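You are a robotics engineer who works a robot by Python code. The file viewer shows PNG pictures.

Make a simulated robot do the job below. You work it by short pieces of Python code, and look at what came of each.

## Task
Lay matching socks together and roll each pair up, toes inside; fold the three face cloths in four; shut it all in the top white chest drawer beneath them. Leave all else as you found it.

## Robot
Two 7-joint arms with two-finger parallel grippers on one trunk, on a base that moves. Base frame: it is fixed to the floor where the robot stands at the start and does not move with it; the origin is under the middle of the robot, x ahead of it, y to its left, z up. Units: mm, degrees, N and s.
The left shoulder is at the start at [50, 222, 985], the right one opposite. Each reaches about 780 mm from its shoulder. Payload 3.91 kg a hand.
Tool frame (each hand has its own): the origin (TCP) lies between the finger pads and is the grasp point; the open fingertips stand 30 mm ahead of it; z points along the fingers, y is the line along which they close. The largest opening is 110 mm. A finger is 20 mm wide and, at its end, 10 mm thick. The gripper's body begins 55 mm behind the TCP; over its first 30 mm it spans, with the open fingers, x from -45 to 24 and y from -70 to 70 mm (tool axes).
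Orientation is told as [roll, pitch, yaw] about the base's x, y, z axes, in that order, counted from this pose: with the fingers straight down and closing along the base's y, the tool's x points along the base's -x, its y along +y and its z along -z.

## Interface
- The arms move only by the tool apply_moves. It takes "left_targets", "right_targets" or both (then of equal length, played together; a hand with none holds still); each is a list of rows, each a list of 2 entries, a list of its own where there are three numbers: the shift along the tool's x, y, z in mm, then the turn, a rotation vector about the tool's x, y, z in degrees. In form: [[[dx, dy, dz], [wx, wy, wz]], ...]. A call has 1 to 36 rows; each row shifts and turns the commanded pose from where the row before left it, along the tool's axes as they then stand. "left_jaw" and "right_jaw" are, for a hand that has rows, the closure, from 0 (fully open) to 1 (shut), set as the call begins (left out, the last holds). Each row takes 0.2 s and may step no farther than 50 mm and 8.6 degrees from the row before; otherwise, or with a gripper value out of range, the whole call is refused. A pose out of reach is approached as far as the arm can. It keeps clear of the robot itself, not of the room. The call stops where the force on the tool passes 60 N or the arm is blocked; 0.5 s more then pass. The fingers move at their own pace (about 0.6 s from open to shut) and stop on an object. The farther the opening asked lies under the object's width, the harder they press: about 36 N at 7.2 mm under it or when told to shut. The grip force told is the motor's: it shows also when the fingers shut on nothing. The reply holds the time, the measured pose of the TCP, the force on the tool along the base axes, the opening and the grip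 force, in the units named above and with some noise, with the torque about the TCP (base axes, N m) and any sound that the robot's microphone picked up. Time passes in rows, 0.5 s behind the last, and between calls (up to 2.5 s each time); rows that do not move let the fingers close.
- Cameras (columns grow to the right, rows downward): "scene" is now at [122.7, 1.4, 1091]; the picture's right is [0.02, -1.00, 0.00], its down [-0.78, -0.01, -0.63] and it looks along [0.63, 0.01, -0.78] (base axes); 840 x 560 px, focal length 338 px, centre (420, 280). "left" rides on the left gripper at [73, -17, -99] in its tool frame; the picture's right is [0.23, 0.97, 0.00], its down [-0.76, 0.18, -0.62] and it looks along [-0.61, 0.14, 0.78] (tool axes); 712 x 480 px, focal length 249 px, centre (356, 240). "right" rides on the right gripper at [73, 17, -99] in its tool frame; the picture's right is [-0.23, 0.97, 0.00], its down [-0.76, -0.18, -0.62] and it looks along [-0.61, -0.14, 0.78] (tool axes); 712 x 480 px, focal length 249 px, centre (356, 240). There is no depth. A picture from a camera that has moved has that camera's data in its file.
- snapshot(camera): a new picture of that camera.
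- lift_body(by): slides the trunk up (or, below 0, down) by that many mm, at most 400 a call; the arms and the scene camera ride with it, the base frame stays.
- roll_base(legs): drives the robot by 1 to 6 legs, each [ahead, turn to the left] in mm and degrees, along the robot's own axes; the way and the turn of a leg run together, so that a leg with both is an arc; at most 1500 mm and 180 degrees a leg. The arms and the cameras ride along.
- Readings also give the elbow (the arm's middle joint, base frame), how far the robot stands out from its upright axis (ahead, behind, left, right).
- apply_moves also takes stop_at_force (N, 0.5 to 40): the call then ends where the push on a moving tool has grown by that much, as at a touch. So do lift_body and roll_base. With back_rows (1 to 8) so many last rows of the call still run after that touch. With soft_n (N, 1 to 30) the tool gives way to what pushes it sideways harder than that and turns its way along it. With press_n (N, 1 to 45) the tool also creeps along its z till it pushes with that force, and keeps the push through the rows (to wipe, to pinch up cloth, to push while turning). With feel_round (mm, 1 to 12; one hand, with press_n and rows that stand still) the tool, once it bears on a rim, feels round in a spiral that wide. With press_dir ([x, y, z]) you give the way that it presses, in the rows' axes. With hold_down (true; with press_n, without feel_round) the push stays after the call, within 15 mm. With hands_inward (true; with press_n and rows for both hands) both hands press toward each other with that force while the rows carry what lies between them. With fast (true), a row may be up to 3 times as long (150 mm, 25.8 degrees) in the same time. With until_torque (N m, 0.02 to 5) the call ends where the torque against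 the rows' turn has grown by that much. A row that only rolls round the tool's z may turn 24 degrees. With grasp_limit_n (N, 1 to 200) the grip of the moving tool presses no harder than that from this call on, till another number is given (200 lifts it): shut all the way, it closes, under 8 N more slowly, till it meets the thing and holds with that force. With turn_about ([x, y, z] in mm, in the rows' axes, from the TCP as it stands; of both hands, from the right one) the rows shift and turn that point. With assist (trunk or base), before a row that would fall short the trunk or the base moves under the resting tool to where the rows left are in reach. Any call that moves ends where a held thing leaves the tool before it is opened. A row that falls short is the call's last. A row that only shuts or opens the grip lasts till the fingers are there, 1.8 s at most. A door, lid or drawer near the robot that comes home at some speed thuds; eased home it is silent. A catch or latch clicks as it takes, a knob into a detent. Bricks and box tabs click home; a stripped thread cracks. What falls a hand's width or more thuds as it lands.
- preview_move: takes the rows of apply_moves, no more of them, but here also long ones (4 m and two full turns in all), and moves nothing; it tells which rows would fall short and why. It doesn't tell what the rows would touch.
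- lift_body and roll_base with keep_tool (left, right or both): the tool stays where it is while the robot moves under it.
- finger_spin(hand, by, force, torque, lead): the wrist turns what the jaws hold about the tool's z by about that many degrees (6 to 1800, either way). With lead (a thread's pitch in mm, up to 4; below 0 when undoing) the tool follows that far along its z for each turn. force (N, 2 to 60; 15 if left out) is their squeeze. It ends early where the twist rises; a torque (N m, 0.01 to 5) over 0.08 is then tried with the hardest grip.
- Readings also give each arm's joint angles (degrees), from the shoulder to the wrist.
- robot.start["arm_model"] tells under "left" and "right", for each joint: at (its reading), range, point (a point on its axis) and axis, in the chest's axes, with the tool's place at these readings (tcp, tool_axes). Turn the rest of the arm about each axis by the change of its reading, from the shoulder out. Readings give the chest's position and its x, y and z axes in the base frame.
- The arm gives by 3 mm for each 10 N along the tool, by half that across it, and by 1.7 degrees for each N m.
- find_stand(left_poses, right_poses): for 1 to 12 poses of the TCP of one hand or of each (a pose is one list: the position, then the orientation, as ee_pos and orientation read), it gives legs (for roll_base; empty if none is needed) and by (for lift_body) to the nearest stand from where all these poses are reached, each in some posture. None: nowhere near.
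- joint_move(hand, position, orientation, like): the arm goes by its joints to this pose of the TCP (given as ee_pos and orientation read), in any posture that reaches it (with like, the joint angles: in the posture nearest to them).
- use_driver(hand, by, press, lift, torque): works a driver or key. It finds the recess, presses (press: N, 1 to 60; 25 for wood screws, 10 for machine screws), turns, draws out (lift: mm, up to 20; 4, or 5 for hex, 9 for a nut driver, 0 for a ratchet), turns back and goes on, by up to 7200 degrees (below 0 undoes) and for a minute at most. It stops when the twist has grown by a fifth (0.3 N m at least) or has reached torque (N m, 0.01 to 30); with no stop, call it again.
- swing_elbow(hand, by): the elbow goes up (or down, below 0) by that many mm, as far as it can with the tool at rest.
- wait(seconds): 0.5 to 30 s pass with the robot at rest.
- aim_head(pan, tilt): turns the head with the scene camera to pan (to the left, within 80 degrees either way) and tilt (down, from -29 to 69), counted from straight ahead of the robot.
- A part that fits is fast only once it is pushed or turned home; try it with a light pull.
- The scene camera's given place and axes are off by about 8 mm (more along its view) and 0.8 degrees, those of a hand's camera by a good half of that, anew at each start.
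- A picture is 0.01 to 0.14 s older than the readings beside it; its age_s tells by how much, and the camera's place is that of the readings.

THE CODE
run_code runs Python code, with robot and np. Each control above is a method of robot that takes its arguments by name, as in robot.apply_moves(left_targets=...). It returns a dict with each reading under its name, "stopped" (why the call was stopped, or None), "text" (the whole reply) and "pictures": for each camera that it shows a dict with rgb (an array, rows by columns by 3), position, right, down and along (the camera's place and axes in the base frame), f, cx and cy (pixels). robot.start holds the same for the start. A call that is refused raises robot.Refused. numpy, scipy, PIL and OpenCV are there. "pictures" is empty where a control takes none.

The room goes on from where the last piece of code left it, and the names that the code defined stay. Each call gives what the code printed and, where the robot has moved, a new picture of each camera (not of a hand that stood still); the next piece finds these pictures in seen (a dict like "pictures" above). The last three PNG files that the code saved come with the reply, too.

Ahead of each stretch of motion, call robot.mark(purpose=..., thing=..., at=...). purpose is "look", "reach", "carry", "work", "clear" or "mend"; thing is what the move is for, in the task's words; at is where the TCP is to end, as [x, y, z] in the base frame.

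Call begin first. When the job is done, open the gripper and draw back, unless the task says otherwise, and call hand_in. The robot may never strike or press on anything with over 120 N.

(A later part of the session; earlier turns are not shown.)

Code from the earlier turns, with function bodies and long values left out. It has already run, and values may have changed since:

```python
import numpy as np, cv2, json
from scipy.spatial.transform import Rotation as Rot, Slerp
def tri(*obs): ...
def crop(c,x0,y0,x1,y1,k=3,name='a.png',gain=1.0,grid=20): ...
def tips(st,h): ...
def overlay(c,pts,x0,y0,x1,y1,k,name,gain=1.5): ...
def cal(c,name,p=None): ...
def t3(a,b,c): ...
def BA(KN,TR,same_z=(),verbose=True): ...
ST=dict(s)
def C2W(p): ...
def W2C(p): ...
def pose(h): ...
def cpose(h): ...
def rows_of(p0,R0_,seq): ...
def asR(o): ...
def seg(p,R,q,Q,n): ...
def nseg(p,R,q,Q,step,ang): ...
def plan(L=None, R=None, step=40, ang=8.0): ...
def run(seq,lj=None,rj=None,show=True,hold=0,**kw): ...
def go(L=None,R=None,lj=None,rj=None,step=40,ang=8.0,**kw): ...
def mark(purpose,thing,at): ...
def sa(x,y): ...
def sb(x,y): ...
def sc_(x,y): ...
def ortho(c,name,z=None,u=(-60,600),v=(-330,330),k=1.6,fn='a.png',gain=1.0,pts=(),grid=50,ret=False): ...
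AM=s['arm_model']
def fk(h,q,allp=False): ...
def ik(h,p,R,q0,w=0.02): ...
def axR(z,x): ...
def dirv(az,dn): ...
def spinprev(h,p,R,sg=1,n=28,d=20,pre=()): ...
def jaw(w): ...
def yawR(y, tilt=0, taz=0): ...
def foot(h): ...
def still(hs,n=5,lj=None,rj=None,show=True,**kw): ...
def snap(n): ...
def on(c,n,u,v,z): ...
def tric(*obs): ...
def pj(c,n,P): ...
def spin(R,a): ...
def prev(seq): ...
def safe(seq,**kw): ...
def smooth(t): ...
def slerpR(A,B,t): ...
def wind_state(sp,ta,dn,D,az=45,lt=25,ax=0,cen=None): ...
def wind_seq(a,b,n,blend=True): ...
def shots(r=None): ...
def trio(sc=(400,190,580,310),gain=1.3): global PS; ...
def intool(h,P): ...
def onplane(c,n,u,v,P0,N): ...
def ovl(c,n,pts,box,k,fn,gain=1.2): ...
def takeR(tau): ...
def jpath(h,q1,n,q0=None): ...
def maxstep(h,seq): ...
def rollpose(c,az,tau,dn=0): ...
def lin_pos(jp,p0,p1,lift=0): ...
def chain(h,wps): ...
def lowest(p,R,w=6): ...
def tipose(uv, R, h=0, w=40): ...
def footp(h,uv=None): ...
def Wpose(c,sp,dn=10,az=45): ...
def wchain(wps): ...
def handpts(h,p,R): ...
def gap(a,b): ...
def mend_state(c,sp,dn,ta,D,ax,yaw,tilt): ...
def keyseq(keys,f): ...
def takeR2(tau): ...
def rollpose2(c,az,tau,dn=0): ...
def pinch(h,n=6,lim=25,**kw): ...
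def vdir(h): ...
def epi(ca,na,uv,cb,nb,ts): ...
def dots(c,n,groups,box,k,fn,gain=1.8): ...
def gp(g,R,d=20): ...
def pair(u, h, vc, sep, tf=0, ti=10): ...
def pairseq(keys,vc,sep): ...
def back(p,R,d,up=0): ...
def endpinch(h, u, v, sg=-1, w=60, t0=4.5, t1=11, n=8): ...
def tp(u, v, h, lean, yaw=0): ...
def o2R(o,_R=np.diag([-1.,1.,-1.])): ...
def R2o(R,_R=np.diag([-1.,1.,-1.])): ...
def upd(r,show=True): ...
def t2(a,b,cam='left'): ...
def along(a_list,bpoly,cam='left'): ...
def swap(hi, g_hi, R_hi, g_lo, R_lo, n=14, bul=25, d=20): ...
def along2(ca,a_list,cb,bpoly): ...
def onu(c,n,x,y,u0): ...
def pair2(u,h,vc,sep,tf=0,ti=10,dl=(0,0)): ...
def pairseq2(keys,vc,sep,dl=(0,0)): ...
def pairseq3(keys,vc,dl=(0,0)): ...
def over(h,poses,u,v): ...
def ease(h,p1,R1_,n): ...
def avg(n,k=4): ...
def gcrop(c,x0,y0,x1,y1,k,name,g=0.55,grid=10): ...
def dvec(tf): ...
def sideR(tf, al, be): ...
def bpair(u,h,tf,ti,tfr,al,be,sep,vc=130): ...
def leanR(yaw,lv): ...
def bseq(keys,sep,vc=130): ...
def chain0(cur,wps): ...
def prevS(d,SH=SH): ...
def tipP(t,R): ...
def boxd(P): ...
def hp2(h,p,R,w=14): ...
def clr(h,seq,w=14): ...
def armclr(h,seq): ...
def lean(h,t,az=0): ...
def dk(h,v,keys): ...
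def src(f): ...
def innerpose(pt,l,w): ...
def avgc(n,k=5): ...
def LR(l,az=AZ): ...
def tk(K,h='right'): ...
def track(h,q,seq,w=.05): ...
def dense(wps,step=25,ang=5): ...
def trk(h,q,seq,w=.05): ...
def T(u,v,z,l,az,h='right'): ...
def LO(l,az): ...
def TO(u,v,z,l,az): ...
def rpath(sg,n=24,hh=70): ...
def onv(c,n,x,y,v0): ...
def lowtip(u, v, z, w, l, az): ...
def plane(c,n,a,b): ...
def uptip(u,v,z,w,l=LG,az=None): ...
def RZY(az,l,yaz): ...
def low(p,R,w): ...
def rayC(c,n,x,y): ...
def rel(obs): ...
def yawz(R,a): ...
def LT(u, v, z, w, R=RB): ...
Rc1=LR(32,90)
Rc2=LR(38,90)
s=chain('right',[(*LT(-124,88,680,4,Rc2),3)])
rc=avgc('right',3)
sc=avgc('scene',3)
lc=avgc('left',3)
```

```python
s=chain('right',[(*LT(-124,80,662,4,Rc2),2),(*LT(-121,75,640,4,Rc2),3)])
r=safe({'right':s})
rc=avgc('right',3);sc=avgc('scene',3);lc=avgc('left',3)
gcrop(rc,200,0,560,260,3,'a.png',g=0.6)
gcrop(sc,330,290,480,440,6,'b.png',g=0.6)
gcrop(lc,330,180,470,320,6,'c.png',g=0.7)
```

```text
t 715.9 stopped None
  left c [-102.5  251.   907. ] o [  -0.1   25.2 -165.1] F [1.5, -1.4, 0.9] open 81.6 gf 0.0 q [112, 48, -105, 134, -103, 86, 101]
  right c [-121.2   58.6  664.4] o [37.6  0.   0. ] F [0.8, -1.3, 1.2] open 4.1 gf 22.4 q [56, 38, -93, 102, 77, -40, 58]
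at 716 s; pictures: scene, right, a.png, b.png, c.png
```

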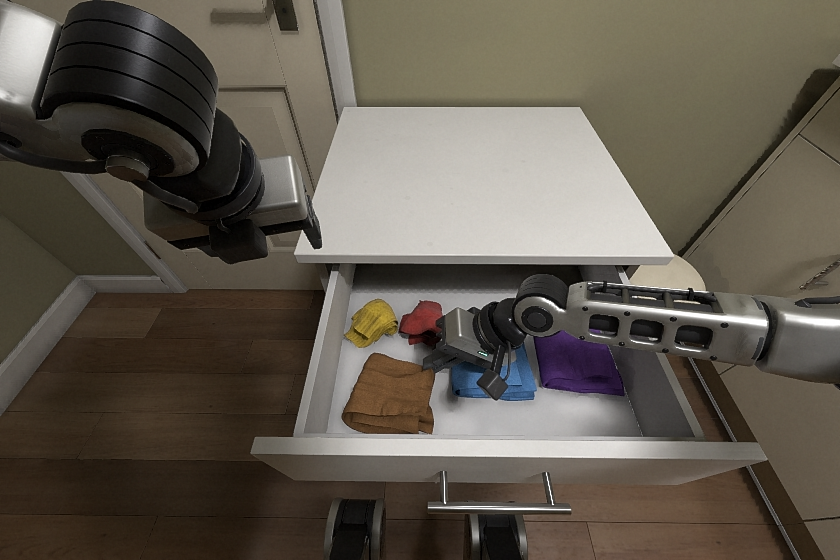

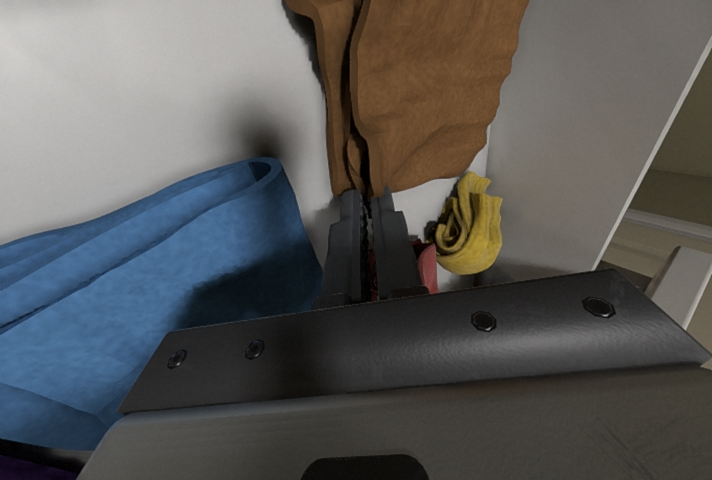

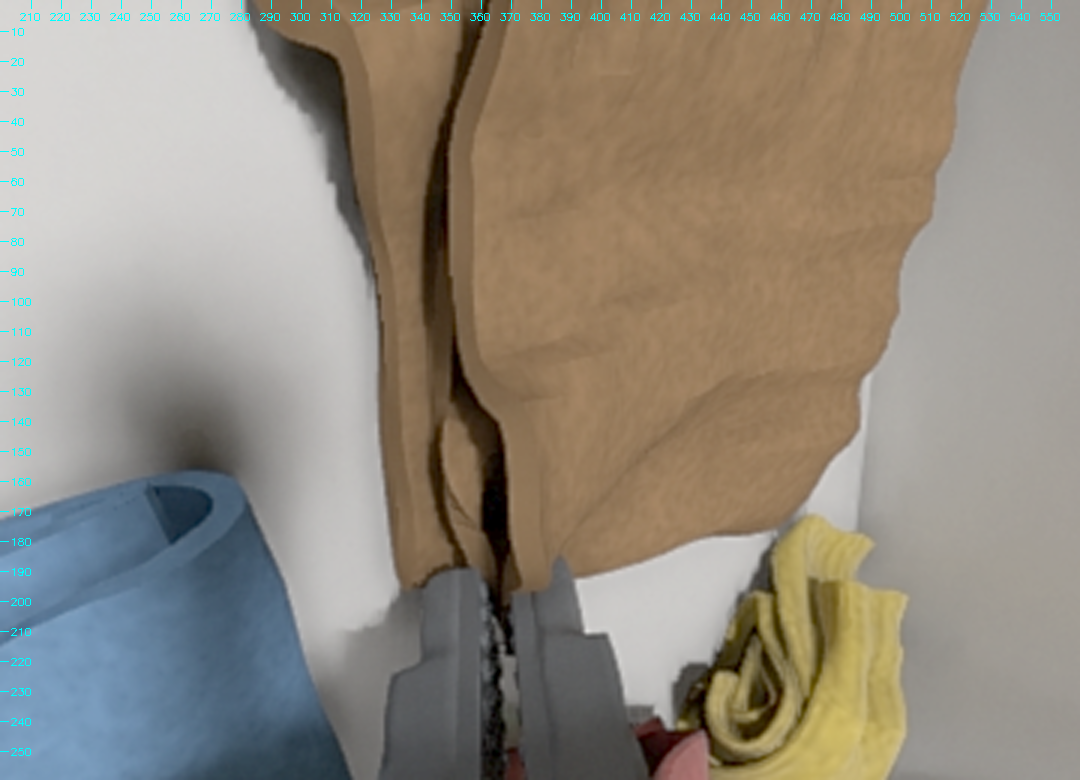

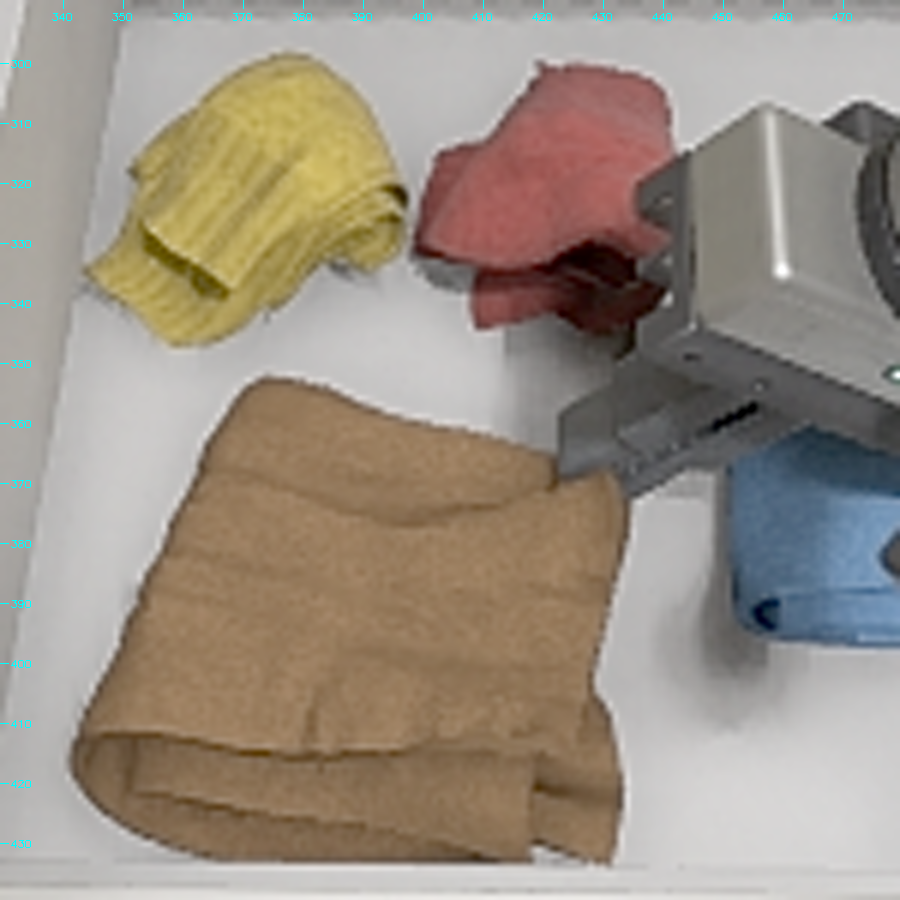

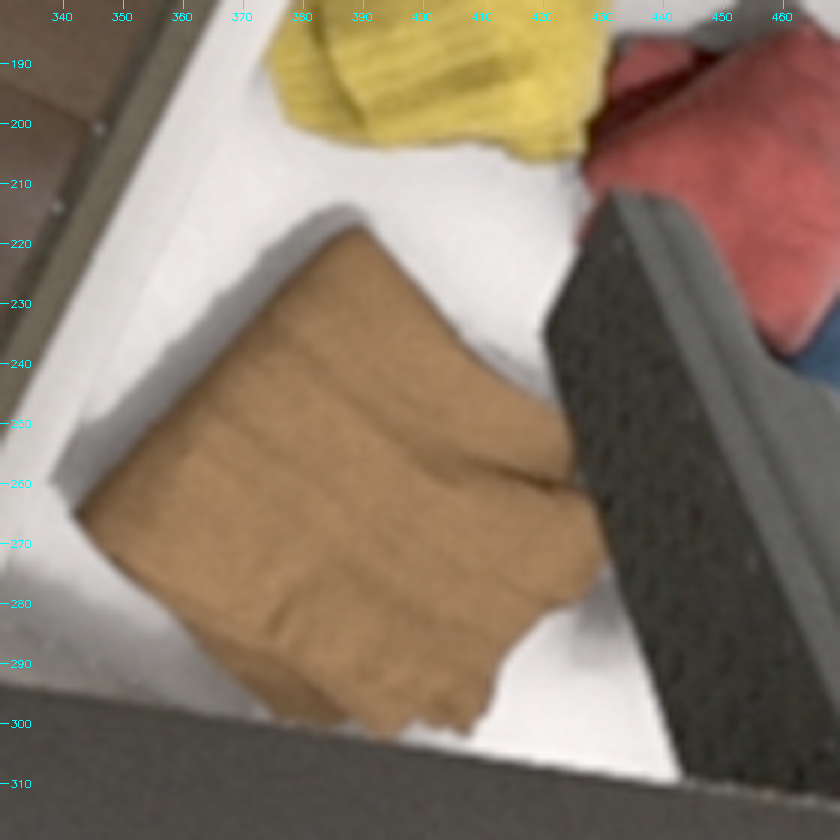

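```python
p,R=cpose('right')
s=chain('right',[(p+np.array([1,-1,1.]),R,2),(p-16*R[:,2]+np.array([3,0,0.]),R,2),(p-55*R[:,2]+np.array([0,-5,25.]),R,3)])
mark('clear','brown face cloth',s[-1][0])
print(clr('right',s,24))
r=safe({'right':s},rj=jaw(24),grasp_limit_n=200)
rc=avgc('right',3);sc=avgc('scene',4);lc=avgc('left',3)
gcrop(rc,200,0,560,260,3,'a.png',g=0.6)
gcrop(sc,330,290,480,440,6,'b.png',g=0.6)
gcrop(lc,330,180,470,320,6,'c.png',g=0.7)
```

```text
{'panel': 43, 'fwall': 30, 'lwall': 134, 'rwall': 141, 'slab': 65, 'handle': 75}
t 718.0 stopped None
  left c [-102.4  251.1  906.8] o [  -0.1   25.2 -165. ] F [1.5, -1.4, 0.9] open 81.6 gf 0.0 q [112, 48, -105, 134, -104, 86, 101]
  right c [-121.2   20.   733.3] o [37.6  0.   0. ] F [-1.4, -0.1, 0.0] open 24.0 gf 0.1 q [63, 47, -90, 113, 84, -46, 58]
at 718 s; pictures: scene, right, a.png, b.png, c.png
```

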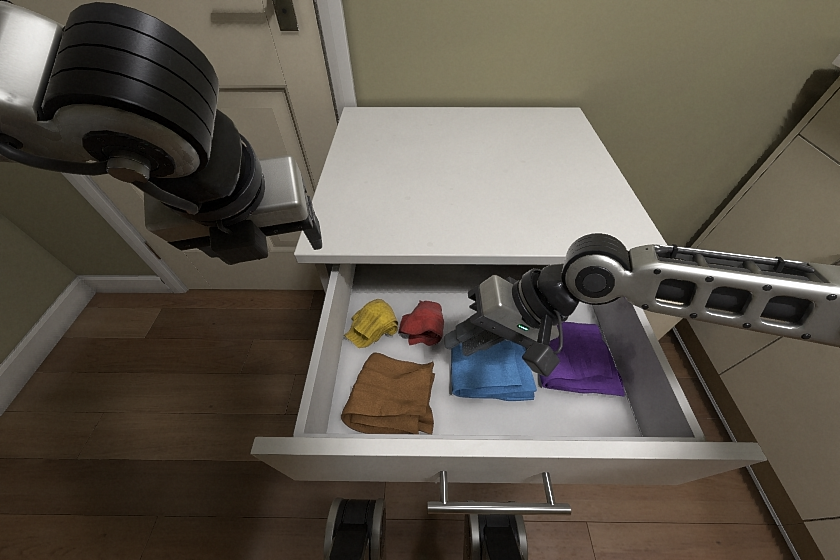

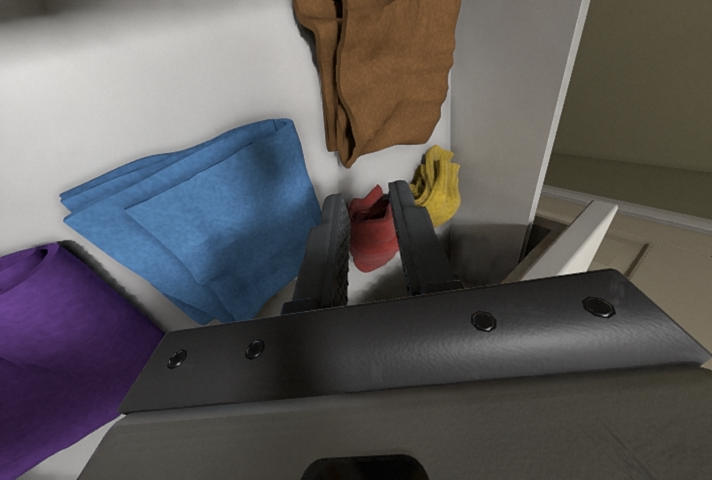

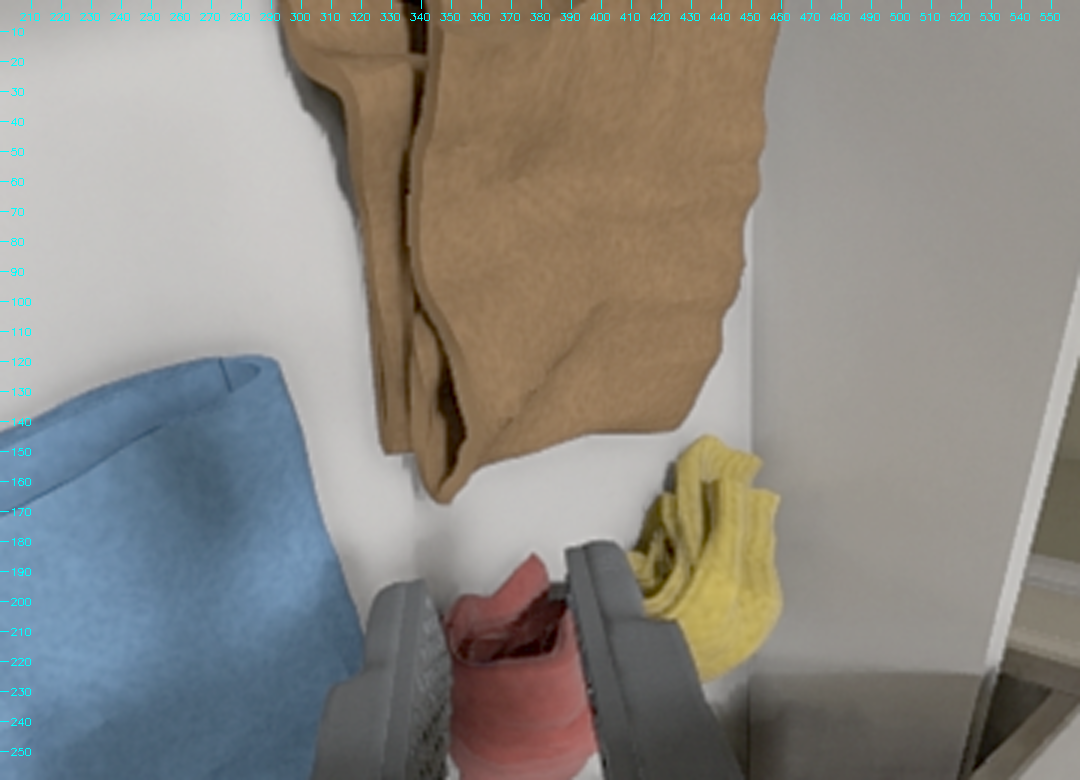

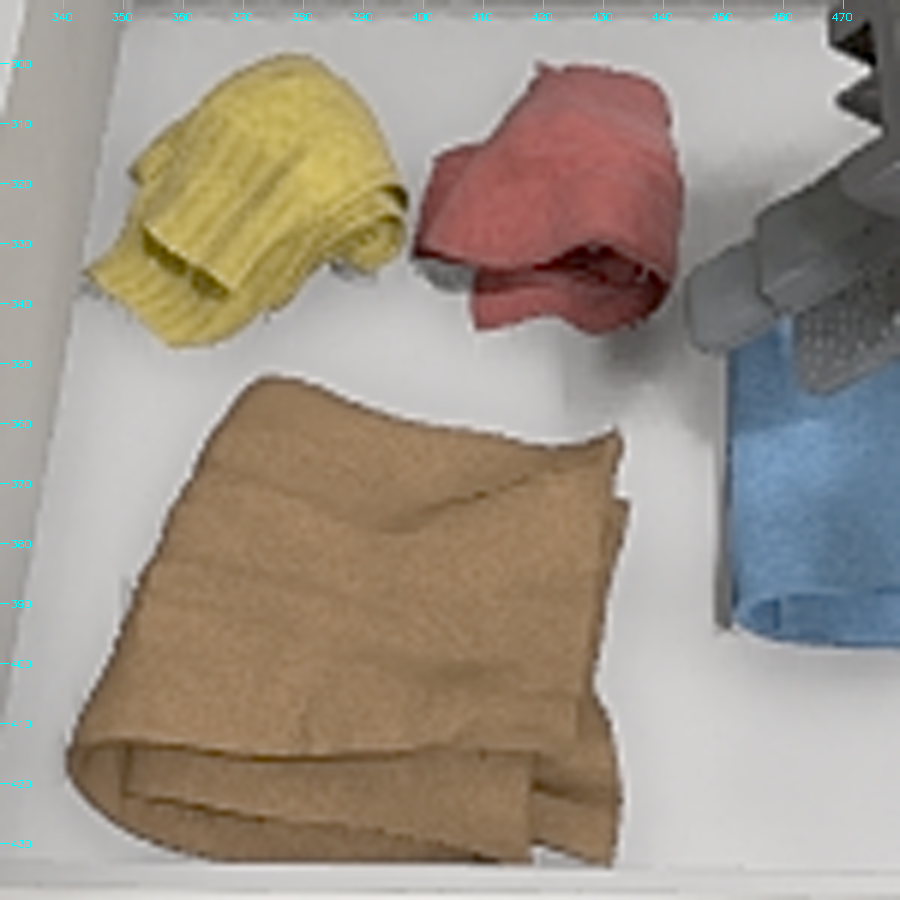

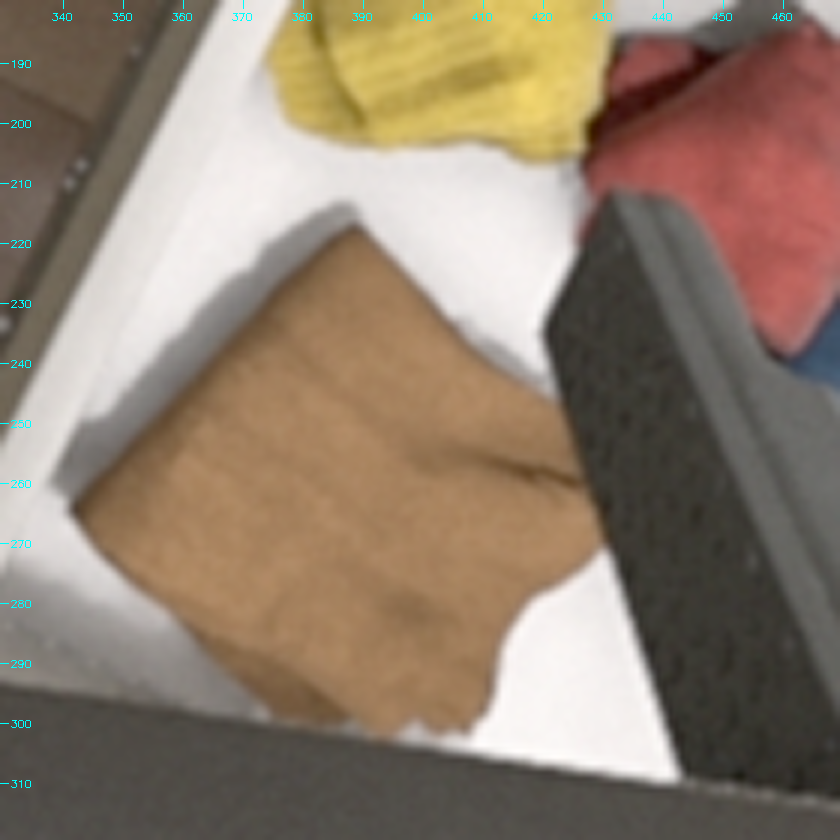

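```python
def TR(u,v,z,l,az): R=LR(l,az);return (tipP((u,v,z),R),R)
def qtrack(h,seq):
    q=np.array(ST[h+'_joint angles'],float);out=[]
    for p,R in seq:
        q,e,ea=ik(h,p,R,q,w=.05);out.append(np.r_[q,e,ea])
    return np.array(out)
opts={}
for nm,(l,az,v) in dict(a=(55,50,-110),b=(60,45,-115),c=(50,55,-105)).items():
    K=[(-160,10,770,42,84,3),(-235,-50,800,(42+l)/2,(80+az)/2+3,4),(-296,v+10,795,l-2,az+4,4),(-304,v,768,l,az,2),(-298,v,733,l,az,2)]
    s=chain('right',[TR(*k[:5])+(k[5],) for k in K])
    P=[(-276,v,732,l,az,2),(-140,v,730,l+2,az-10,8),(6,v,726,l+6,az-20,10)]
    s2=chain0(s[-1],[TR(*k[:5])+(k[5],) for k in P])
    print(nm,maxstep('right',s),clr('right',s,24),clr('right',s,2),armclr('right',s)[0],prev({'right':s}),prev({'right':s+s2}))
    Q=qtrack('right',s+s2);print(Q[[4,9,14,20,-1]].round(), np.abs(np.diff(Q[:,:7],axis=0)).max())
    pts=hp2('right',*s2[-1],2);print('end slab',boxd(pts)['slab'].round(), 'max u non finger',pts[:560,0].max().round())
    opts[nm]=(s,s2)
print(AM['right']['range'])
```

```text
PREVIEW: right hand would fall short: row 6, 7, 8, 9, 10, 11 (row 6: joint 4 at its end (1 is at the shoulder); short by 16.0 mm and 3.0 degrees; the last pose is in reach with the trunk moved by 50.0 mm; with assist the robot looks for a place from which the rows are in reach)
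PREVIEW: right hand would fall short: row 6, 7, 8, 9, 10, 11 (row 6: joint 4 at its end (1 is at the shoulder); short by 16.0 mm and 3.0 degrees; another posture of the arm reaches the last pose; with assist the robot looks for a place from which the rows are in reach)
a (np.float64(26.313731896857856), np.float64(4.315488254253161)) {'panel': 5, 'fwall': 33, 'lwall': 182, 'rwall': 71, 'slab': 85, 'handle': 44} {'panel': 9, 'fwall': 33, 'lwall': 190, 'rwall': 71, 'slab': 85, 'handle': 50} 151 False False
[[  60.   76.  -87.  142.   75.  -35.   76.    0.    0.]
 [  74.  111. -127.  144.  138.  -19.   -8.   27.   10.]
 [  78.  114. -147.  144.  164.   -4.  -46.    5.    2.]
 [  78.   93. -139.  140.  130.   16.    7.    0.    0.]
 [  81.   62. -124.  113.  149.   27.   23.    0.    0.]] 56.363755341272125
end slab 6.0 max u non finger -6.0
PREVIEW: right hand would fall short: row 6, 7, 8, 9, 10, 11 (row 6: joint 4 at its end (1 is at the shoulder); short by 19.0 mm and 3.0 degrees; another posture of the arm reaches the last pose; with assist the robot looks for a place from which the rows are in reach)
PREVIEW: right hand would fall short: row 6, 7, 8, 9, 10, 11 (row 6: joint 4 at its end (1 is at the shoulder); short by 19.0 mm and 3.0 degrees; another posture of the arm reaches the last pose; with assist the robot looks for a place from which the rows are in reach)
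b (np.float64(26.547478460108877), np.float64(5.138973406138966)) {'panel': 6, 'fwall': 33, 'lwall': 182, 'rwall': 76, 'slab': 85, 'handle': 45} {'panel': 10, 'fwall': 33, 'lwall': 190, 'rwall': 76, 'slab': 85, 'handle': 51} 146 False False
[[  59.   77.  -87.  142.   72.  -33.   77.    0.    0.]
 [  85.  119. -141.  144.  141.  -19.  -17.   24.    9.]
 [  78.  120. -147.  144.  164.   -7.  -46.   14.    5.]
 [  77.   91. -145.  139.  108.   26.   27.    0.    0.]
 [  82.   59. -130.  114.  140.   38.   35.    0.    0.]] 68.79775021892172
end slab 11.0 max u non finger -20.0
PREVIEW: right hand would fall short: row 6, 7, 8, 9, 10, 11 (row 6: joint 4 at its end (1 is at the shoulder); short by 14.0 mm and 2.0 degrees; the last pose is in reach with the trunk moved by 50.0 mm; with assist the robot looks for a place from which the rows are in reach)
PREVIEW: right hand would fall short: row 6, 7, 8, 9, 10, 11 (row 6: joint 4 at its end (1 is at the shoulder); short by 14.0 mm and 2.0 degrees; another posture of the arm reaches the last pose; with assist the robot looks for a place from which the rows are in reach)
c (np.float64(26.073523561629177), np.float64(3.5193740866445435)) {'panel': 4, 'fwall': 32, 'lwall': 182, 'rwall': 65, 'slab': 85, 'handle': 44} {'panel': 8, 'fwall': 32, 'lwall': 190, 'rwall': 65, 'slab': 85, 'handle': 49} 155 False False
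[[  61.   75.  -87.  141.   76.  -37.   75.    0.    0.]
 [  63.  106. -110.  144.  127.  -21.    8.   30.   11.]
 [  73.  108. -142.  144.  141.   -1.  -22.    8.    3.]
 [  39.   92.  -95.  141.  164.   12.  -24.    0.    0.]
 [  85.   61. -125.  112.  164.   19.    9.    0.    0.]] 59.892977782655436
end slab 3.0 max u non finger 6.0
[[-66.0, 170.0], [-23.0, 147.0], [-147.0, 147.0], [2.0, 144.0], [-164.0, 164.0], [-115.0, 115.0], [-172.0, 172.0]]
at 718 s; pictures: scene
```

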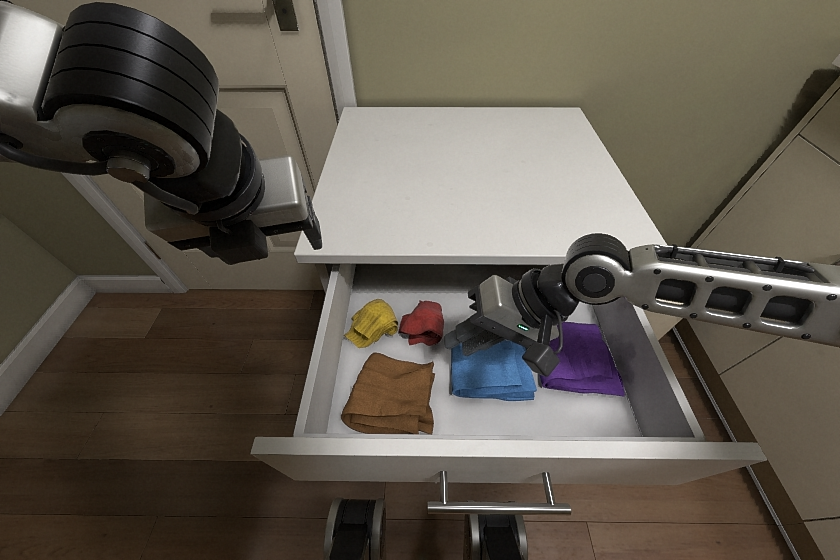

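```python
import itertools,time
res=[];t0=time.time()
rng=np.random.default_rng(1)
SH=np.array([-436,-141,1043.])
for it in range(1500):
    l=rng.uniform(62,80);az=rng.uniform(42,62);v=rng.uniform(-150,-95)
    k1=(rng.uniform(-170,-130),rng.uniform(-60,0),rng.uniform(765,790),rng.uniform(48,62),rng.uniform(78,92),3)
    k2=(rng.uniform(-250,-200),rng.uniform(-140,-60),rng.uniform(795,820),rng.uniform(60,76),rng.uniform(68,90),4)
    k3=(rng.uniform(-312,-290),v+rng.uniform(-20,20),rng.uniform(785,812),l+rng.uniform(-3,3),az+rng.uniform(0,14),3)
    K=[k1,k2,k3,(-312,v,762,l,az+2,2),(-302,v,733,l,az,2)]
    s=chain('right',[TR(*k[:5])+(k[5],) for k in K])
    d=[np.linalg.norm(p-190*R[:,2]-SH) for p,R in s]
    if min(d)<228: continue
    cl=clr('right',s,4)
    if min(cl.values())<14: continue
    L=sum(np.linalg.norm(a[0]-b[0]) for a,b in zip(s[:-1],s[1:]))
    res.append((L,K,min(d),cl['panel']))
    if time.time()-t0>25:break
res.sort(key=lambda x:x[0]);print(len(res),it)
best=[]
for L,K,d,cp in res[:10]:
    s=chain('right',[TR(*k[:5])+(k[5],) for k in K]);Q=qtrack('right',s)
    print(round(L),round(d),cp,np.abs(np.diff(Q[:,:7],axis=0)).max().round(),Q[:,7].max().round(),Q[-1,:7].round(),np.round(K[-1]))
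```

```text
81 1499
323 229 14 17.0 19.0 [  83.  119. -147.  133.  164.  -30.  -49.] [-302. -125.  733.   73.   56.    2.]
325 229 14 26.0 9.0 [  82.  123. -147.  134.  164.  -26.  -49.] [-302. -143.  733.   66.   52.    2.]
329 234 14 21.0 16.0 [  81.  118. -147.  135.  164.  -25.  -49.] [-302. -118.  733.   70.   55.    2.]
331 232 14 18.0 10.0 [  82.  115. -147.  134.  164.  -26.  -50.] [-302. -119.  733.   68.   59.    2.]
332 239 14 16.0 18.0 [  82.  123. -147.  134.  164.  -27.  -49.] [-302. -132.  733.   71.   51.    2.]
334 235 15 32.0 31.0 [  83.  128. -147.  135.  164.  -29.  -48.] [-302. -133.  733.   76.   45.    2.]
336 232 14 31.0 41.0 [  82.  124. -147.  137.  164.  -27.  -48.] [-302. -106.  733.   80.   47.    2.]
337 235 14 20.0 14.0 [  82.  124. -147.  134.  164.  -28.  -49.] [-302. -141.  733.   69.   51.    2.]
337 231 14 22.0 18.0 [  81.  114. -147.  137.  164.  -22.  -49.] [-302. -100.  733.   70.   58.    2.]
338 231 16 34.0 39.0 [  81.  126. -147.  138.  164.  -25.  -48.] [-302. -113.  733.   77.   44.    2.]
at 718 s; pictures: none, as the robot has not moved
```

```python
q0=np.array(ST['right_joint angles'],float)
def TG(u,v,z,l,az,ro): R=LR(l,az)@Rot.from_euler('z',ro,degrees=True).as_matrix();return (tipP((u,v,z),R),R)
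out=[];t0=time.time()
for v in(-200,-150,-100,-40,20):
  for l in(35,50,65,80):
    for az in(20,40,60,80):
      for ro in(0,-45,-90,-135,180,135,90,45):
        p,R=TG(-290,v,735,l,az,ro)
        d=np.linalg.norm(p-190*R[:,2]-SH)
        if d<222: continue
        b=boxd(hp2('right',p,R,2))
        if b['panel']<3 or b['handle']<8: continue
        q,e,ea=ik('right',p,R,q0,w=.05)
        if e<1 and ea<1: out.append((np.abs(q-q0).max(),v,l,az,ro,round(d),q.round(),round(b['panel'])))
out.sort(key=lambda x:x[0]);print(time.time()-t0,len(out))
for o in out[:25]:print(np.round(o[0]),*o[1:])
print(ST.keys())
```

```text
4.005074977874756 121
67.0 -200 50 40 45 237 [  32.  114. -109.  140.   68.   21.  108.] 3
70.0 -200 50 40 -45 237 [  46.  117. -119.  140.   55.   15.   30.] 4
80.0 -200 50 40 135 237 [  71.  127. -134.  140.  149.  -10.  111.] 4
81.0 -200 50 40 -135 237 [  62.  122. -129.  140.   16.    9.  -24.] 3
85.0 -150 65 40 -45 255 [  43.  101. -130.  136.   67.   39.    9.] 4
85.0 -40 80 60 0 286 [  31.   80. -114.  129.   55.   40.   57.] 3
86.0 -150 65 40 0 255 [  39.  101. -127.  136.   68.   40.   53.] 3
86.0 -200 65 40 -45 285 [  43.  108. -126.  130.   51.   40.   29.] 4
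86.0 -150 65 40 45 255 [  36.  100. -124.  136.   68.   41.   97.] 3
88.0 -200 65 40 0 285 [  36.  107. -121.  130.   54.   42.   72.] 3
89.0 -200 65 40 45 285 [  31.  106. -117.  130.   55.   44.  115.] 3
90.0 -100 65 40 -45 232 [  31.   90. -122.  141.   85.   44.  -13.] 4
90.0 -100 65 40 0 232 [  31.   90. -122.  141.   85.   44.   32.] 3
90.0 -100 65 40 45 232 [  31.   90. -122.  141.   85.   44.   76.] 3
92.0 -100 80 60 0 309 [  35.   88. -117.  124.   40.   46.   75.] 3
98.0 20 80 40 -45 271 [  1.  60. -96. 132.  86.  52. -31.] 4
98.0 -200 65 40 -135 285 [  70.  119. -143.  130.   27.   31.  -40.] 3
98.0 20 80 40 0 271 [  2.  60. -97. 132.  86.  53.  14.] 5
99.0 20 80 40 45 271 [  3.  60. -97. 132.  86.  53.  59.] 3
99.0 20 80 40 90 271 [  4.  60. -98. 132.  86.  54. 104.] 5
99.0 20 80 40 135 271 [  4.  60. -99. 132.  86.  54. 149.] 4
102.0 -40 80 40 -45 273 [  10.   72. -105.  132.   77.   56.  -16.] 4
102.0 -40 80 40 0 273 [  11.   72. -107.  132.   77.   57.   29.] 5
103.0 -40 80 40 45 273 [  13.   71. -108.  132.   77.   57.   74.] 3
103.0 -40 80 40 90 273 [  14.   71. -110.  132.   78.   58.  119.] 5
dict_keys(['stopped', 'text', 'time', 'left_ee_pos', 'left_orientation', 'left_ft_force', 'left_ft_torque', 'left_opening', 'left_gripper_force', 'left_joint angles', 'left_elbow', 'right_ee_pos', 'right_orientation', 'right_ft_force', 'right_ft_torque', 'right_opening', 'right_gripper_force', 'right_joint angles', 'right_elbow', 'trunk travel left (down, up)', 'robot x, y, heading', 'stands out', 'chest position', 'chest axes', 'head pan, tilt', 'pictures', 'arm_model', "left joints allow a turn about the tool's z of", "right joints allow a turn about the tool's z of", 'left_mean force', 'right_mean force', 'right hand out of reach, approached as far as the arm can',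 'stopped in row 6 (left hand)', 'stopped in row 3 (left hand)', 'stopped in row 5 (left hand)'])
at 718 s; pictures: none, as the robot has not moved
```

```python
from scipy.interpolate import CubicSpline
from scipy.optimize import minimize
pe,Re=TG(-300,-100,734,72,48,0)
qe=ik('right',pe,Re,np.array([35,90,-120,132,60,42,55.]),w=.02)[0];print(qe.round())
pc,Rcur=cpose('right');pf,Rf=fk('right',q0)[:2];print('fk err',(pf-pc).round(1))
rg=np.array(AM['right']['range'])
N=18;tt=np.arange(1,N+1)/N
def jp(x):
    a,b=x[:7],x[7:];t=tt[:,None]
    return q0+(qe-q0)*t+a*np.sin(np.pi*t)+b*np.sin(2*np.pi*t)
def poses(x): return [tuple(fk('right',q)[:2]) for q in jp(x)]
sub=None
def cost(x):
    Q=jp(x);S=poses(x);c=0
    for (p,R) in S[:-1]:
        P=hp2('right',p,R,6)[::3];b=boxd(P)
        c+=sum(max(0,20-b[k])**2 for k in('panel','fwall','rwall','handle'))*.3
        tip=p+30*R[:,2]
        c+=max(0,max(-330-tip[0],0))**2*.1
        # stay above the panel while not yet in front of it
        inside=(P[:,0]>-285)&(P[:,0]<-240)
        if inside.any(): c+=max(0,772-P[inside,2].min())**2*.3
    c+=(np.maximum(0,Q-(rg[:,1]-6))**2).sum()+(np.maximum(0,rg[:,0]+6-Q)**2).sum()
    T_=np.array([pc+30*Rcur[:,2]]+[p+30*R[:,2] for p,R in S])
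    return c+.004*(np.diff(T_,axis=0)**2).sum()+.01*(x**2).sum()
t0=time.time()
o=minimize(cost,np.r_[0,10,0,12,0,0,0,np.zeros(7)],method='L-BFGS-B',options=dict(maxiter=25,eps=.05));print(time.time()-t0,o.fun,o.x.round())
S=poses(o.x);S=[(p-(pf-pc)*(1-t),R) for (p,R),t in zip(S,tt)]
for (p,R),q in zip(S,jp(o.x)): print((p+30*R[:,2]).round(),q.round(),int(min(boxd(hp2('right',p,R,6)).values())))
print(maxstep('right',S),prev({'right':S}))
```

```text
[  32.   90. -123.  133.   64.   45.   49.]
fk err [-0.2  0.  -0.3]
13.318788528442383 61.243144655696106 [  6.   9.   5.  13. -13.  18.  -3.   4.  -2.   4.  -1.  22. -13.   3.]
[-128.   41.  732.] [ 63.  51. -89. 116.  88. -42.  58.] 64
[-134.   43.  753.] [ 64.  54. -89. 119.  92. -38.  58.] 75
[-138.   42.  771.] [ 64.  57. -89. 122.  93. -33.  58.] 83
[-139.   40.  786.] [ 64.  60. -90. 125.  93. -27.  57.] 83
[-138.   35.  797.] [ 63.  64. -91. 128.  90. -20.  56.] 80
[-138.   29.  806.] [ 61.  67. -93. 131.  85. -12.  55.] 74
[-143.   21.  816.] [ 59.  71. -95. 133.  78.  -2.  54.] 65
[-154.   13.  826.] [ 57.  74. -98. 135.  70.   7.  52.] 54
[-174.    6.  837.] [  54.   77. -101.  137.   61.   17.   51.] 40
[-200.   -1.  848.] [  51.   80. -104.  138.   53.   26.   49.] 26
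[-229.   -9.  856.] [  47.   83. -107.  138.   46.   35.   48.] 18
[-255.  -17.  861.] [  44.   85. -110.  139.   41.   41.   47.] 18
[-274.  -27.  859.] [  42.   87. -113.  139.   38.   46.   46.] 21
[-285.  -37.  850.] [  39.   88. -115.  138.   39.   49.   46.] 24
[-289.  -49.  832.] [  37.   89. -118.  137.   42.   50.   47.] 16
[-289.  -63.  805.] [  35.   90. -119.  136.   48.   49.   47.] 10
[-292.  -80.  771.] [  34.   90. -121.  135.   55.   47.   48.] 7
[-300. -100.  734.] [  32.   90. -123.  133.   64.   45.   49.] 12
(np.float64(38.359268432208935), np.float64(12.567159250655338)) True
at 718 s; pictures: scene
```

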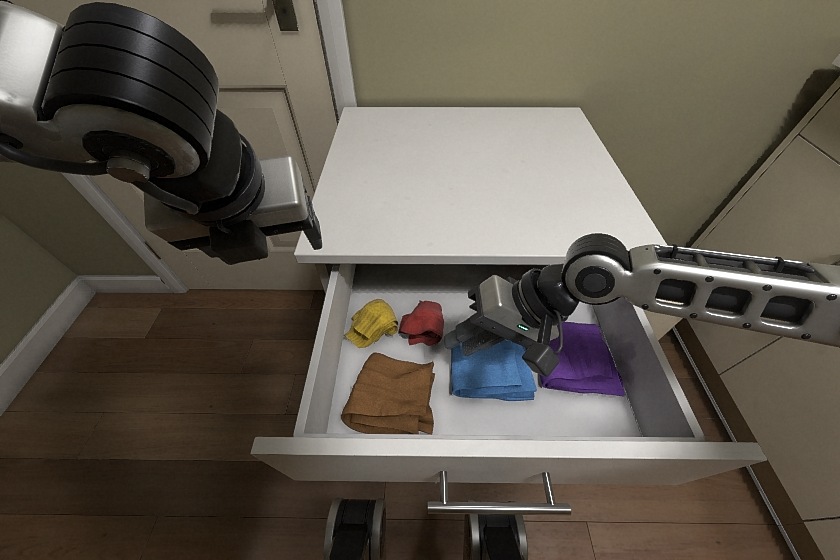

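```python
N=200;tt=np.arange(1,N+1)/N
D=poses(o.x)
sm=lambda x:np.clip(x,0,1)**2*(3-2*np.clip(x,0,1))
D=[(p-(pf-pc)*(1-t)+np.array([-12.,0,0])*sm((t-.55)/.3)+np.array([8.,0,0])*sm((t-.92)/.08),R) for (p,R),t in zip(D,tt)]
D=[(pc,Rcur)]+D
arc=np.r_[0,np.cumsum([max(np.linalg.norm((a[0]+30*a[1][:,2])-(b[0]+30*b[1][:,2]))/30,np.degrees(Rot.from_matrix(a[1].T@b[1]).magnitude())/7.5) for a,b in zip(D[:-1],D[1:])])]
n=int(np.ceil(arc[-1]))+1
S=[D[int(np.argmin(abs(arc-arc[-1]*k/n)))] for k in range(1,n+1)]
print(n,maxstep('right',S),clr('right',S,6),(S[-1][0]+30*S[-1][1][:,2]).round())
PU=chain0(S[-1],[(*TG(-284,-100,734,72,47,0),2),(*TG(-270,-100,734,72,46,0),1),(*TG(-150,-100,733,72,39,0),6),(*TG(-36,-100,731,72,32,0),6),(*TG(-20,-100,730,72,32,0),2)])
FN=chain0(PU[-1],[(*TG(8,-100,730,72,32,0),8)])
P=hp2('right',*TG(3,-100,730,72,32,0),4);print('end',boxd(P)['slab'].round(),P[:560,0].max().round())
print(prev({'right':S}),prev({'right':S+PU+FN}),armclr('right',S))
Q=qtrack('right',S+PU+FN);print(Q[::4].round())
sc=avgc('scene',2);print(on(sc,'scene',500,457.5,757),on(sc,'scene',500,439,757))
```

```text
20 (np.float64(27.698339275826797), np.float64(7.074277235513609)) {'panel': 16, 'fwall': 38, 'lwall': 177, 'rwall': 74, 'slab': 80, 'handle': 44} [-304. -100.  734.]
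end 10.0 -23.0
True True (94, array([  32.,   90., -123.,  133.,   64.,   45.,   49.]), array([-441., -439., 1025.]))
[[  62.   51.  -87.  117.   89.  -43.   58.    0.    0.]
 [  53.   67.  -83.  131.   86.  -17.   55.    0.    0.]
 [  54.   78. -102.  137.   61.   18.   50.    0.    0.]
 [  42.   87. -114.  139.   38.   46.   45.    0.    0.]
 [  34.   90. -122.  136.   49.   50.   46.    0.    0.]
 [  33.   90. -122.  134.   65.   44.   49.    0.    0.]
 [  39.   87. -116.  133.   79.   39.   48.    0.    0.]
 [  46.   80. -110.  129.   97.   34.   43.    0.    0.]
 [  52.   72. -105.  122.  113.   31.   37.    0.    0.]
 [  55.   66. -103.  114.  121.   29.   36.    0.    0.]
 [  56.   65. -102.  112.  121.   27.   36.    0.    0.]
 [  57.   64. -102.  109.  122.   26.   37.    0.    0.]]
[-277.1    4.2  757. ] [-258.8    1.7  757. ]
at 718 s; pictures: scene
```

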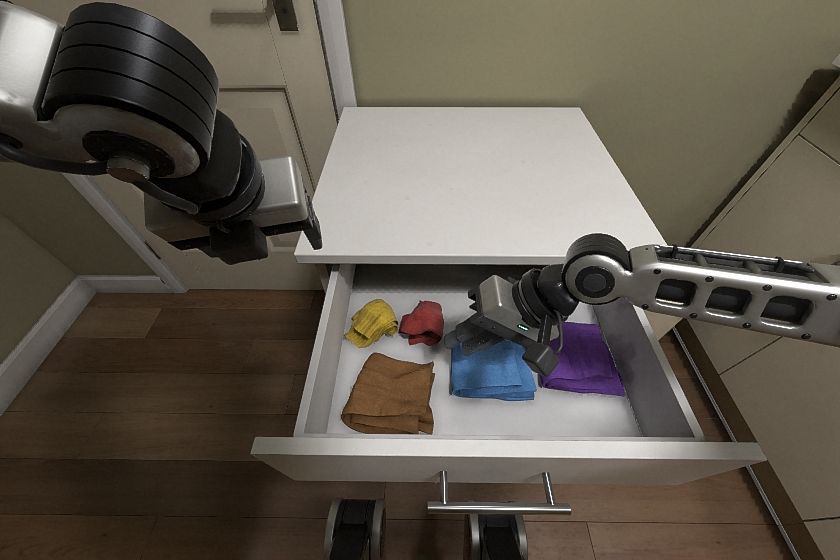

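```python
a=on(sc,'scene',700,365,0);b=on(sc,'scene',790,520,0);print(a.round(),b.round())
vv=a[1]+(b[1]-a[1])*(-441-a[0])/(b[0]-a[0]);print('cupboard foot at elbow',vv)
assert vv<-580
mark('reach','top white chest drawer',S[-1][0])
r=safe({'right':S},rj=jaw(3))
sc=avgc('scene',4)
gcrop(sc,310,280,660,460,4.5,'a.png',g=0.7,grid=50)
```

```text
[ 189. -914.    0.] [-270. -930.    0.]
cupboard foot at elbow -935.4690170236883
t 722.5 stopped None
  left c [-102.5  251.   907. ] o [  -0.1   25.2 -165.1] F [1.1, -0.6, 1.2] open 81.6 gf 0.0 q [112, 48, -105, 134, -103, 86, 101]
  right c [-324.1 -121.   742.8] o [ 72.1   0.  -42.1] F [0.3, 1.8, 2.5] open 2.2 gf 0.2 q [35, 90, -126, 134, 64, 46, 49]
at 722 s; pictures: scene, right, a.png
```

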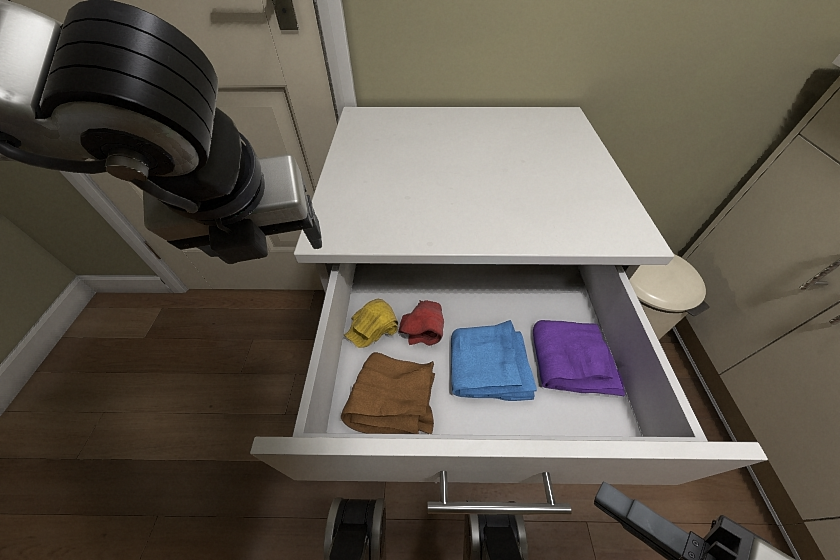

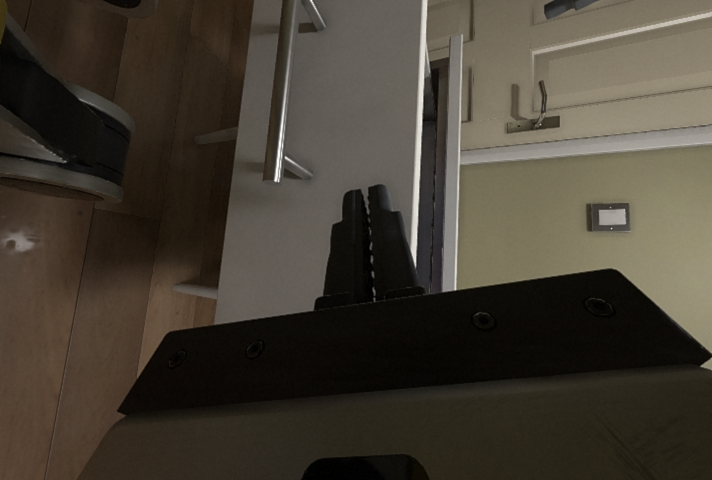

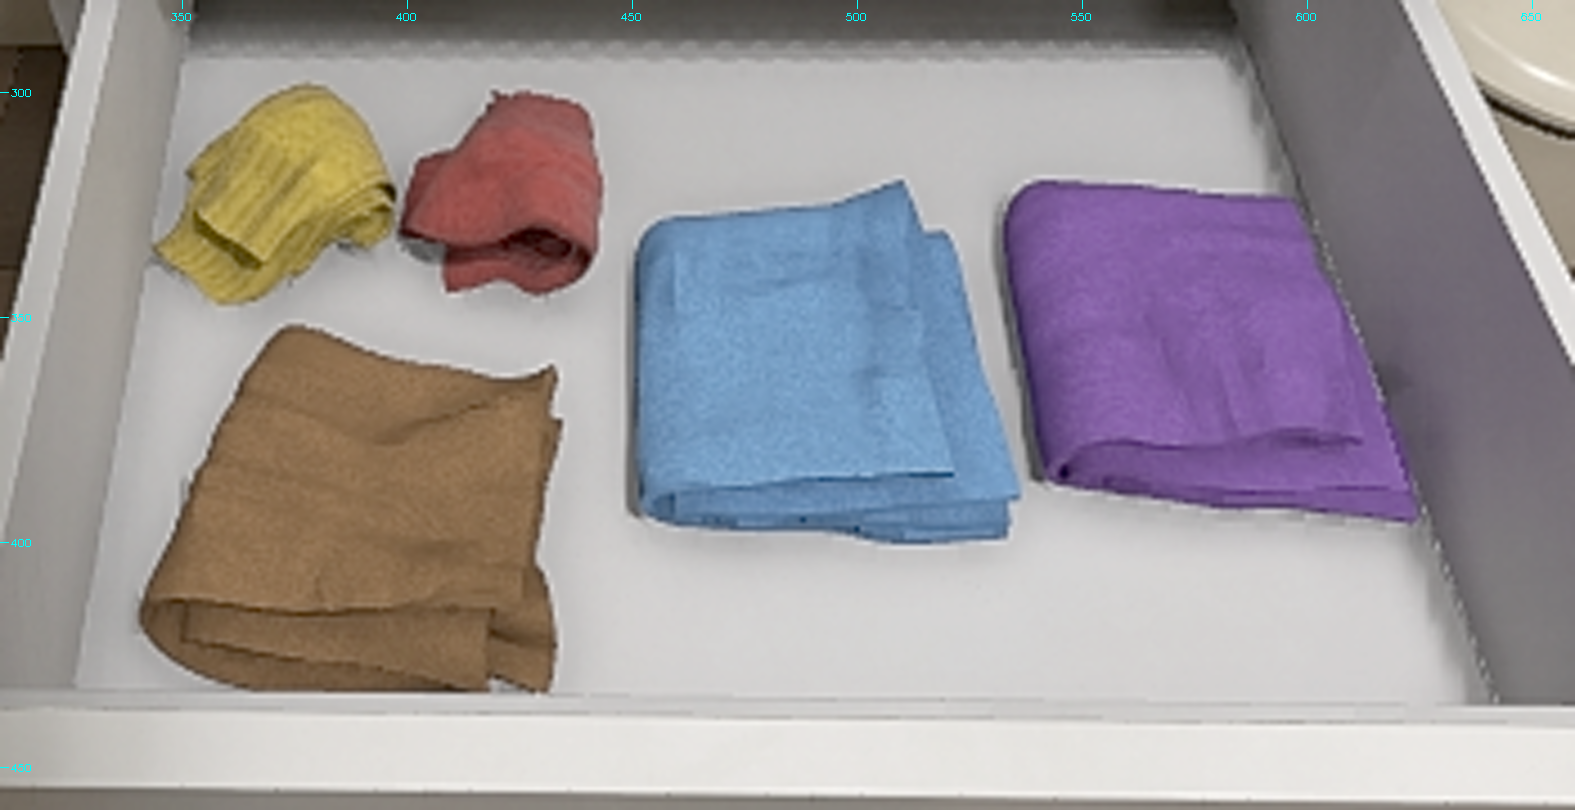

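```python
us=[-294,-286,-280,-272,-260,-244,-224,-202,-180,-158,-136,-114,-92,-72,-55,-41,-30,-22]
PU=[TG(u,-100,734-4*(u+304)/282,72,48-16*(u+304)/282,0) for u in us]
mark('work','top white chest drawer',TG(5,-100,730,72,32,0)[0])
r=safe({'right':PU})
assert not r['stopped']
FN=chain('right',[(*TG(10,-100,730,72,32,0),8)])
r=run({'right':FN},stop_at_force=18)
print(r['text'][:500])
p,R=cpose('right');print('tip',p+30*R[:,2],'lead corner',max((p+R@np.array([x,y,30.]))[0] for x in(-10,10) for y in(-11,11)))
```

```text
t 726.4 stopped None
  left c [-103.5  251.1  907.5] o [  -0.1   25.3 -165. ] F [2.0, -1.3, 0.3] open 81.6 gf 0.1 q [112, 48, -105, 134, -103, 86, 101]
  right c [ -51.8 -113.3  742.6] o [ 72.5   0.2 -57.3] F [-13.9, -1.0, 10.3] open 2.6 gf 1.6 q [53, 68, -100, 116, 119, 28, 36]
t 728.5 stopped stopped in row 8 (right hand): the force on the tool changed by as much as was asked; the commanded pose now lies on the row's line, as far along as the tool got
  left c [-102.4  250.9  907.3] o [  -0.1   25.2 -165.1] F [1.1, -1.4, 0.9] open 81.6 gf 0.1 q [112, 48, -105, 134, -103, 86, 101]
  right c [ -25.1 -112.9  741.4] o [ 72.5   0.  -57.7] F [-5.6, 1.6, 2.8] open 2.2 gf 0.0 q [54, 65, -98, 111, 121, 26, 36]
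   heard: click | stopped in row 8 (right hand): the force on the tool changed by as much as was asked; the commanded pose now lies on the row's line, as far along as the tool got
time: 728.5
left_ee_pos: [323.7, 229.1, 907.3]
left_orientation: [-0.1, 25.2, -153.1]
left_ft_force: [1.1, -1.4, 0.9]
left_ft_torque: [0.31, 0.1, 0.09]
left_opening: 81.6
left_gripper_force: 0.1
left_joint angles: [111.9, 48.2, -104.9, 133.8, -103.2, 85.8, 101.1]
left_elbow: [142.0, 456.0, 1118.0]
right_ee_pos: [474.9, -110.7, 741.4]
right_orientation: [72.5, 0.0, -45.7]
right_ft_force: [-5.6, 1.6, 2.8]
right_ft_torque: [-0.42, -0.38, -0.53]
right_opening: 2.2
right_gripper_force: 0.0
right_join
tip [ -0.9 -97.7 732.4] lead corner 7.192321139246136
at 728 s; pictures: scene, right
```

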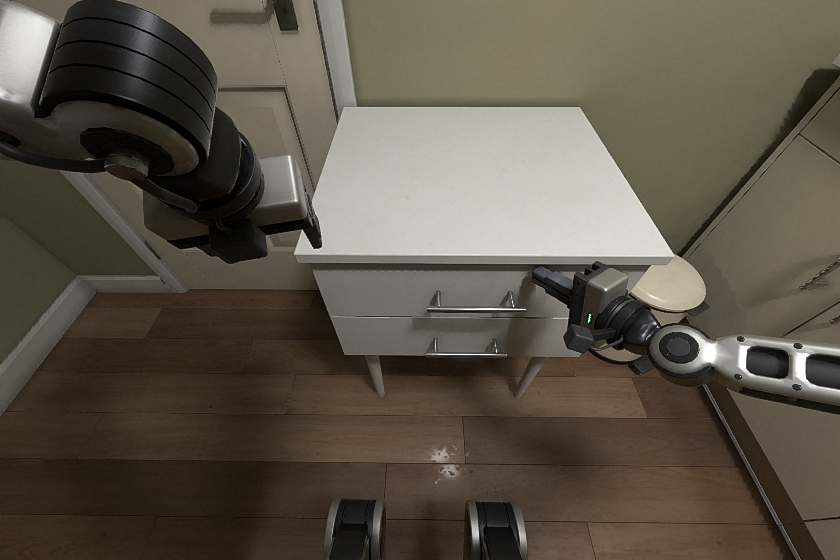

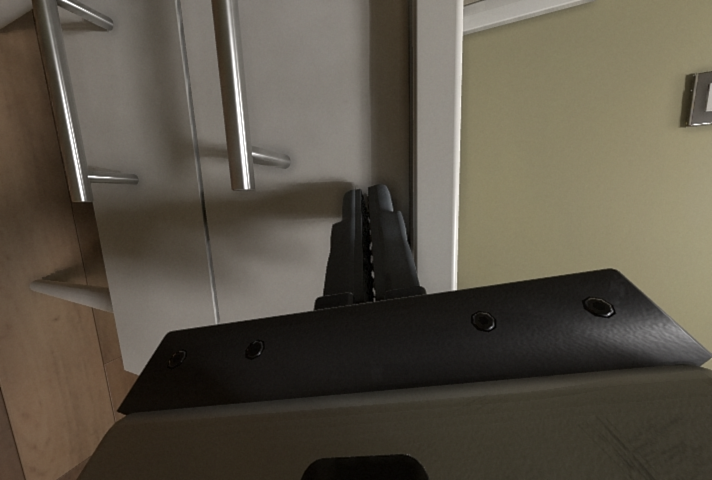

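```python
e=TG(-140,-170,765,70,38,0)
mark('clear','top white chest drawer',e[0])
r=safe({'right':chain('right',[(*TG(-48,-122,738,72,34,0),3)])},show=False)
r=safe({'right':chain('right',[(*e,5)])},rj=0)
sc=avgc('scene',4);rc=avgc('right',3)
gcrop(sc,280,235,700,410,3.6,'a.png',g=0.7,grid=50)
print(r['text'][:80])
print('seam ends',onv(sc,'scene',332,316.5,272).round())
```

```text
t 730.9 stopped None
  left c [-102.4  251.   906.9] o [  -0.1   25.2 -165.1] F [2.1, -1.5, 0.7] open 81.6 gf 0.1 q [112, 48, -105, 134, -103, 86, 101]
  right c [-161.4 -188.4  775. ] o [ 70.    0.3 -51.8] F [2.4, 2.9, 1.3] open 109.9 gf 0.1 q [44, 95, -99, 128, 74, 25, 73]
time: 730.9
left_ee_pos: [323.7, 229.2, 906.9]
left_orientation: [-0.1, 25.2, -1
seam ends [ 13. 272. 577.]
at 731 s; pictures: scene, right, a.png
```

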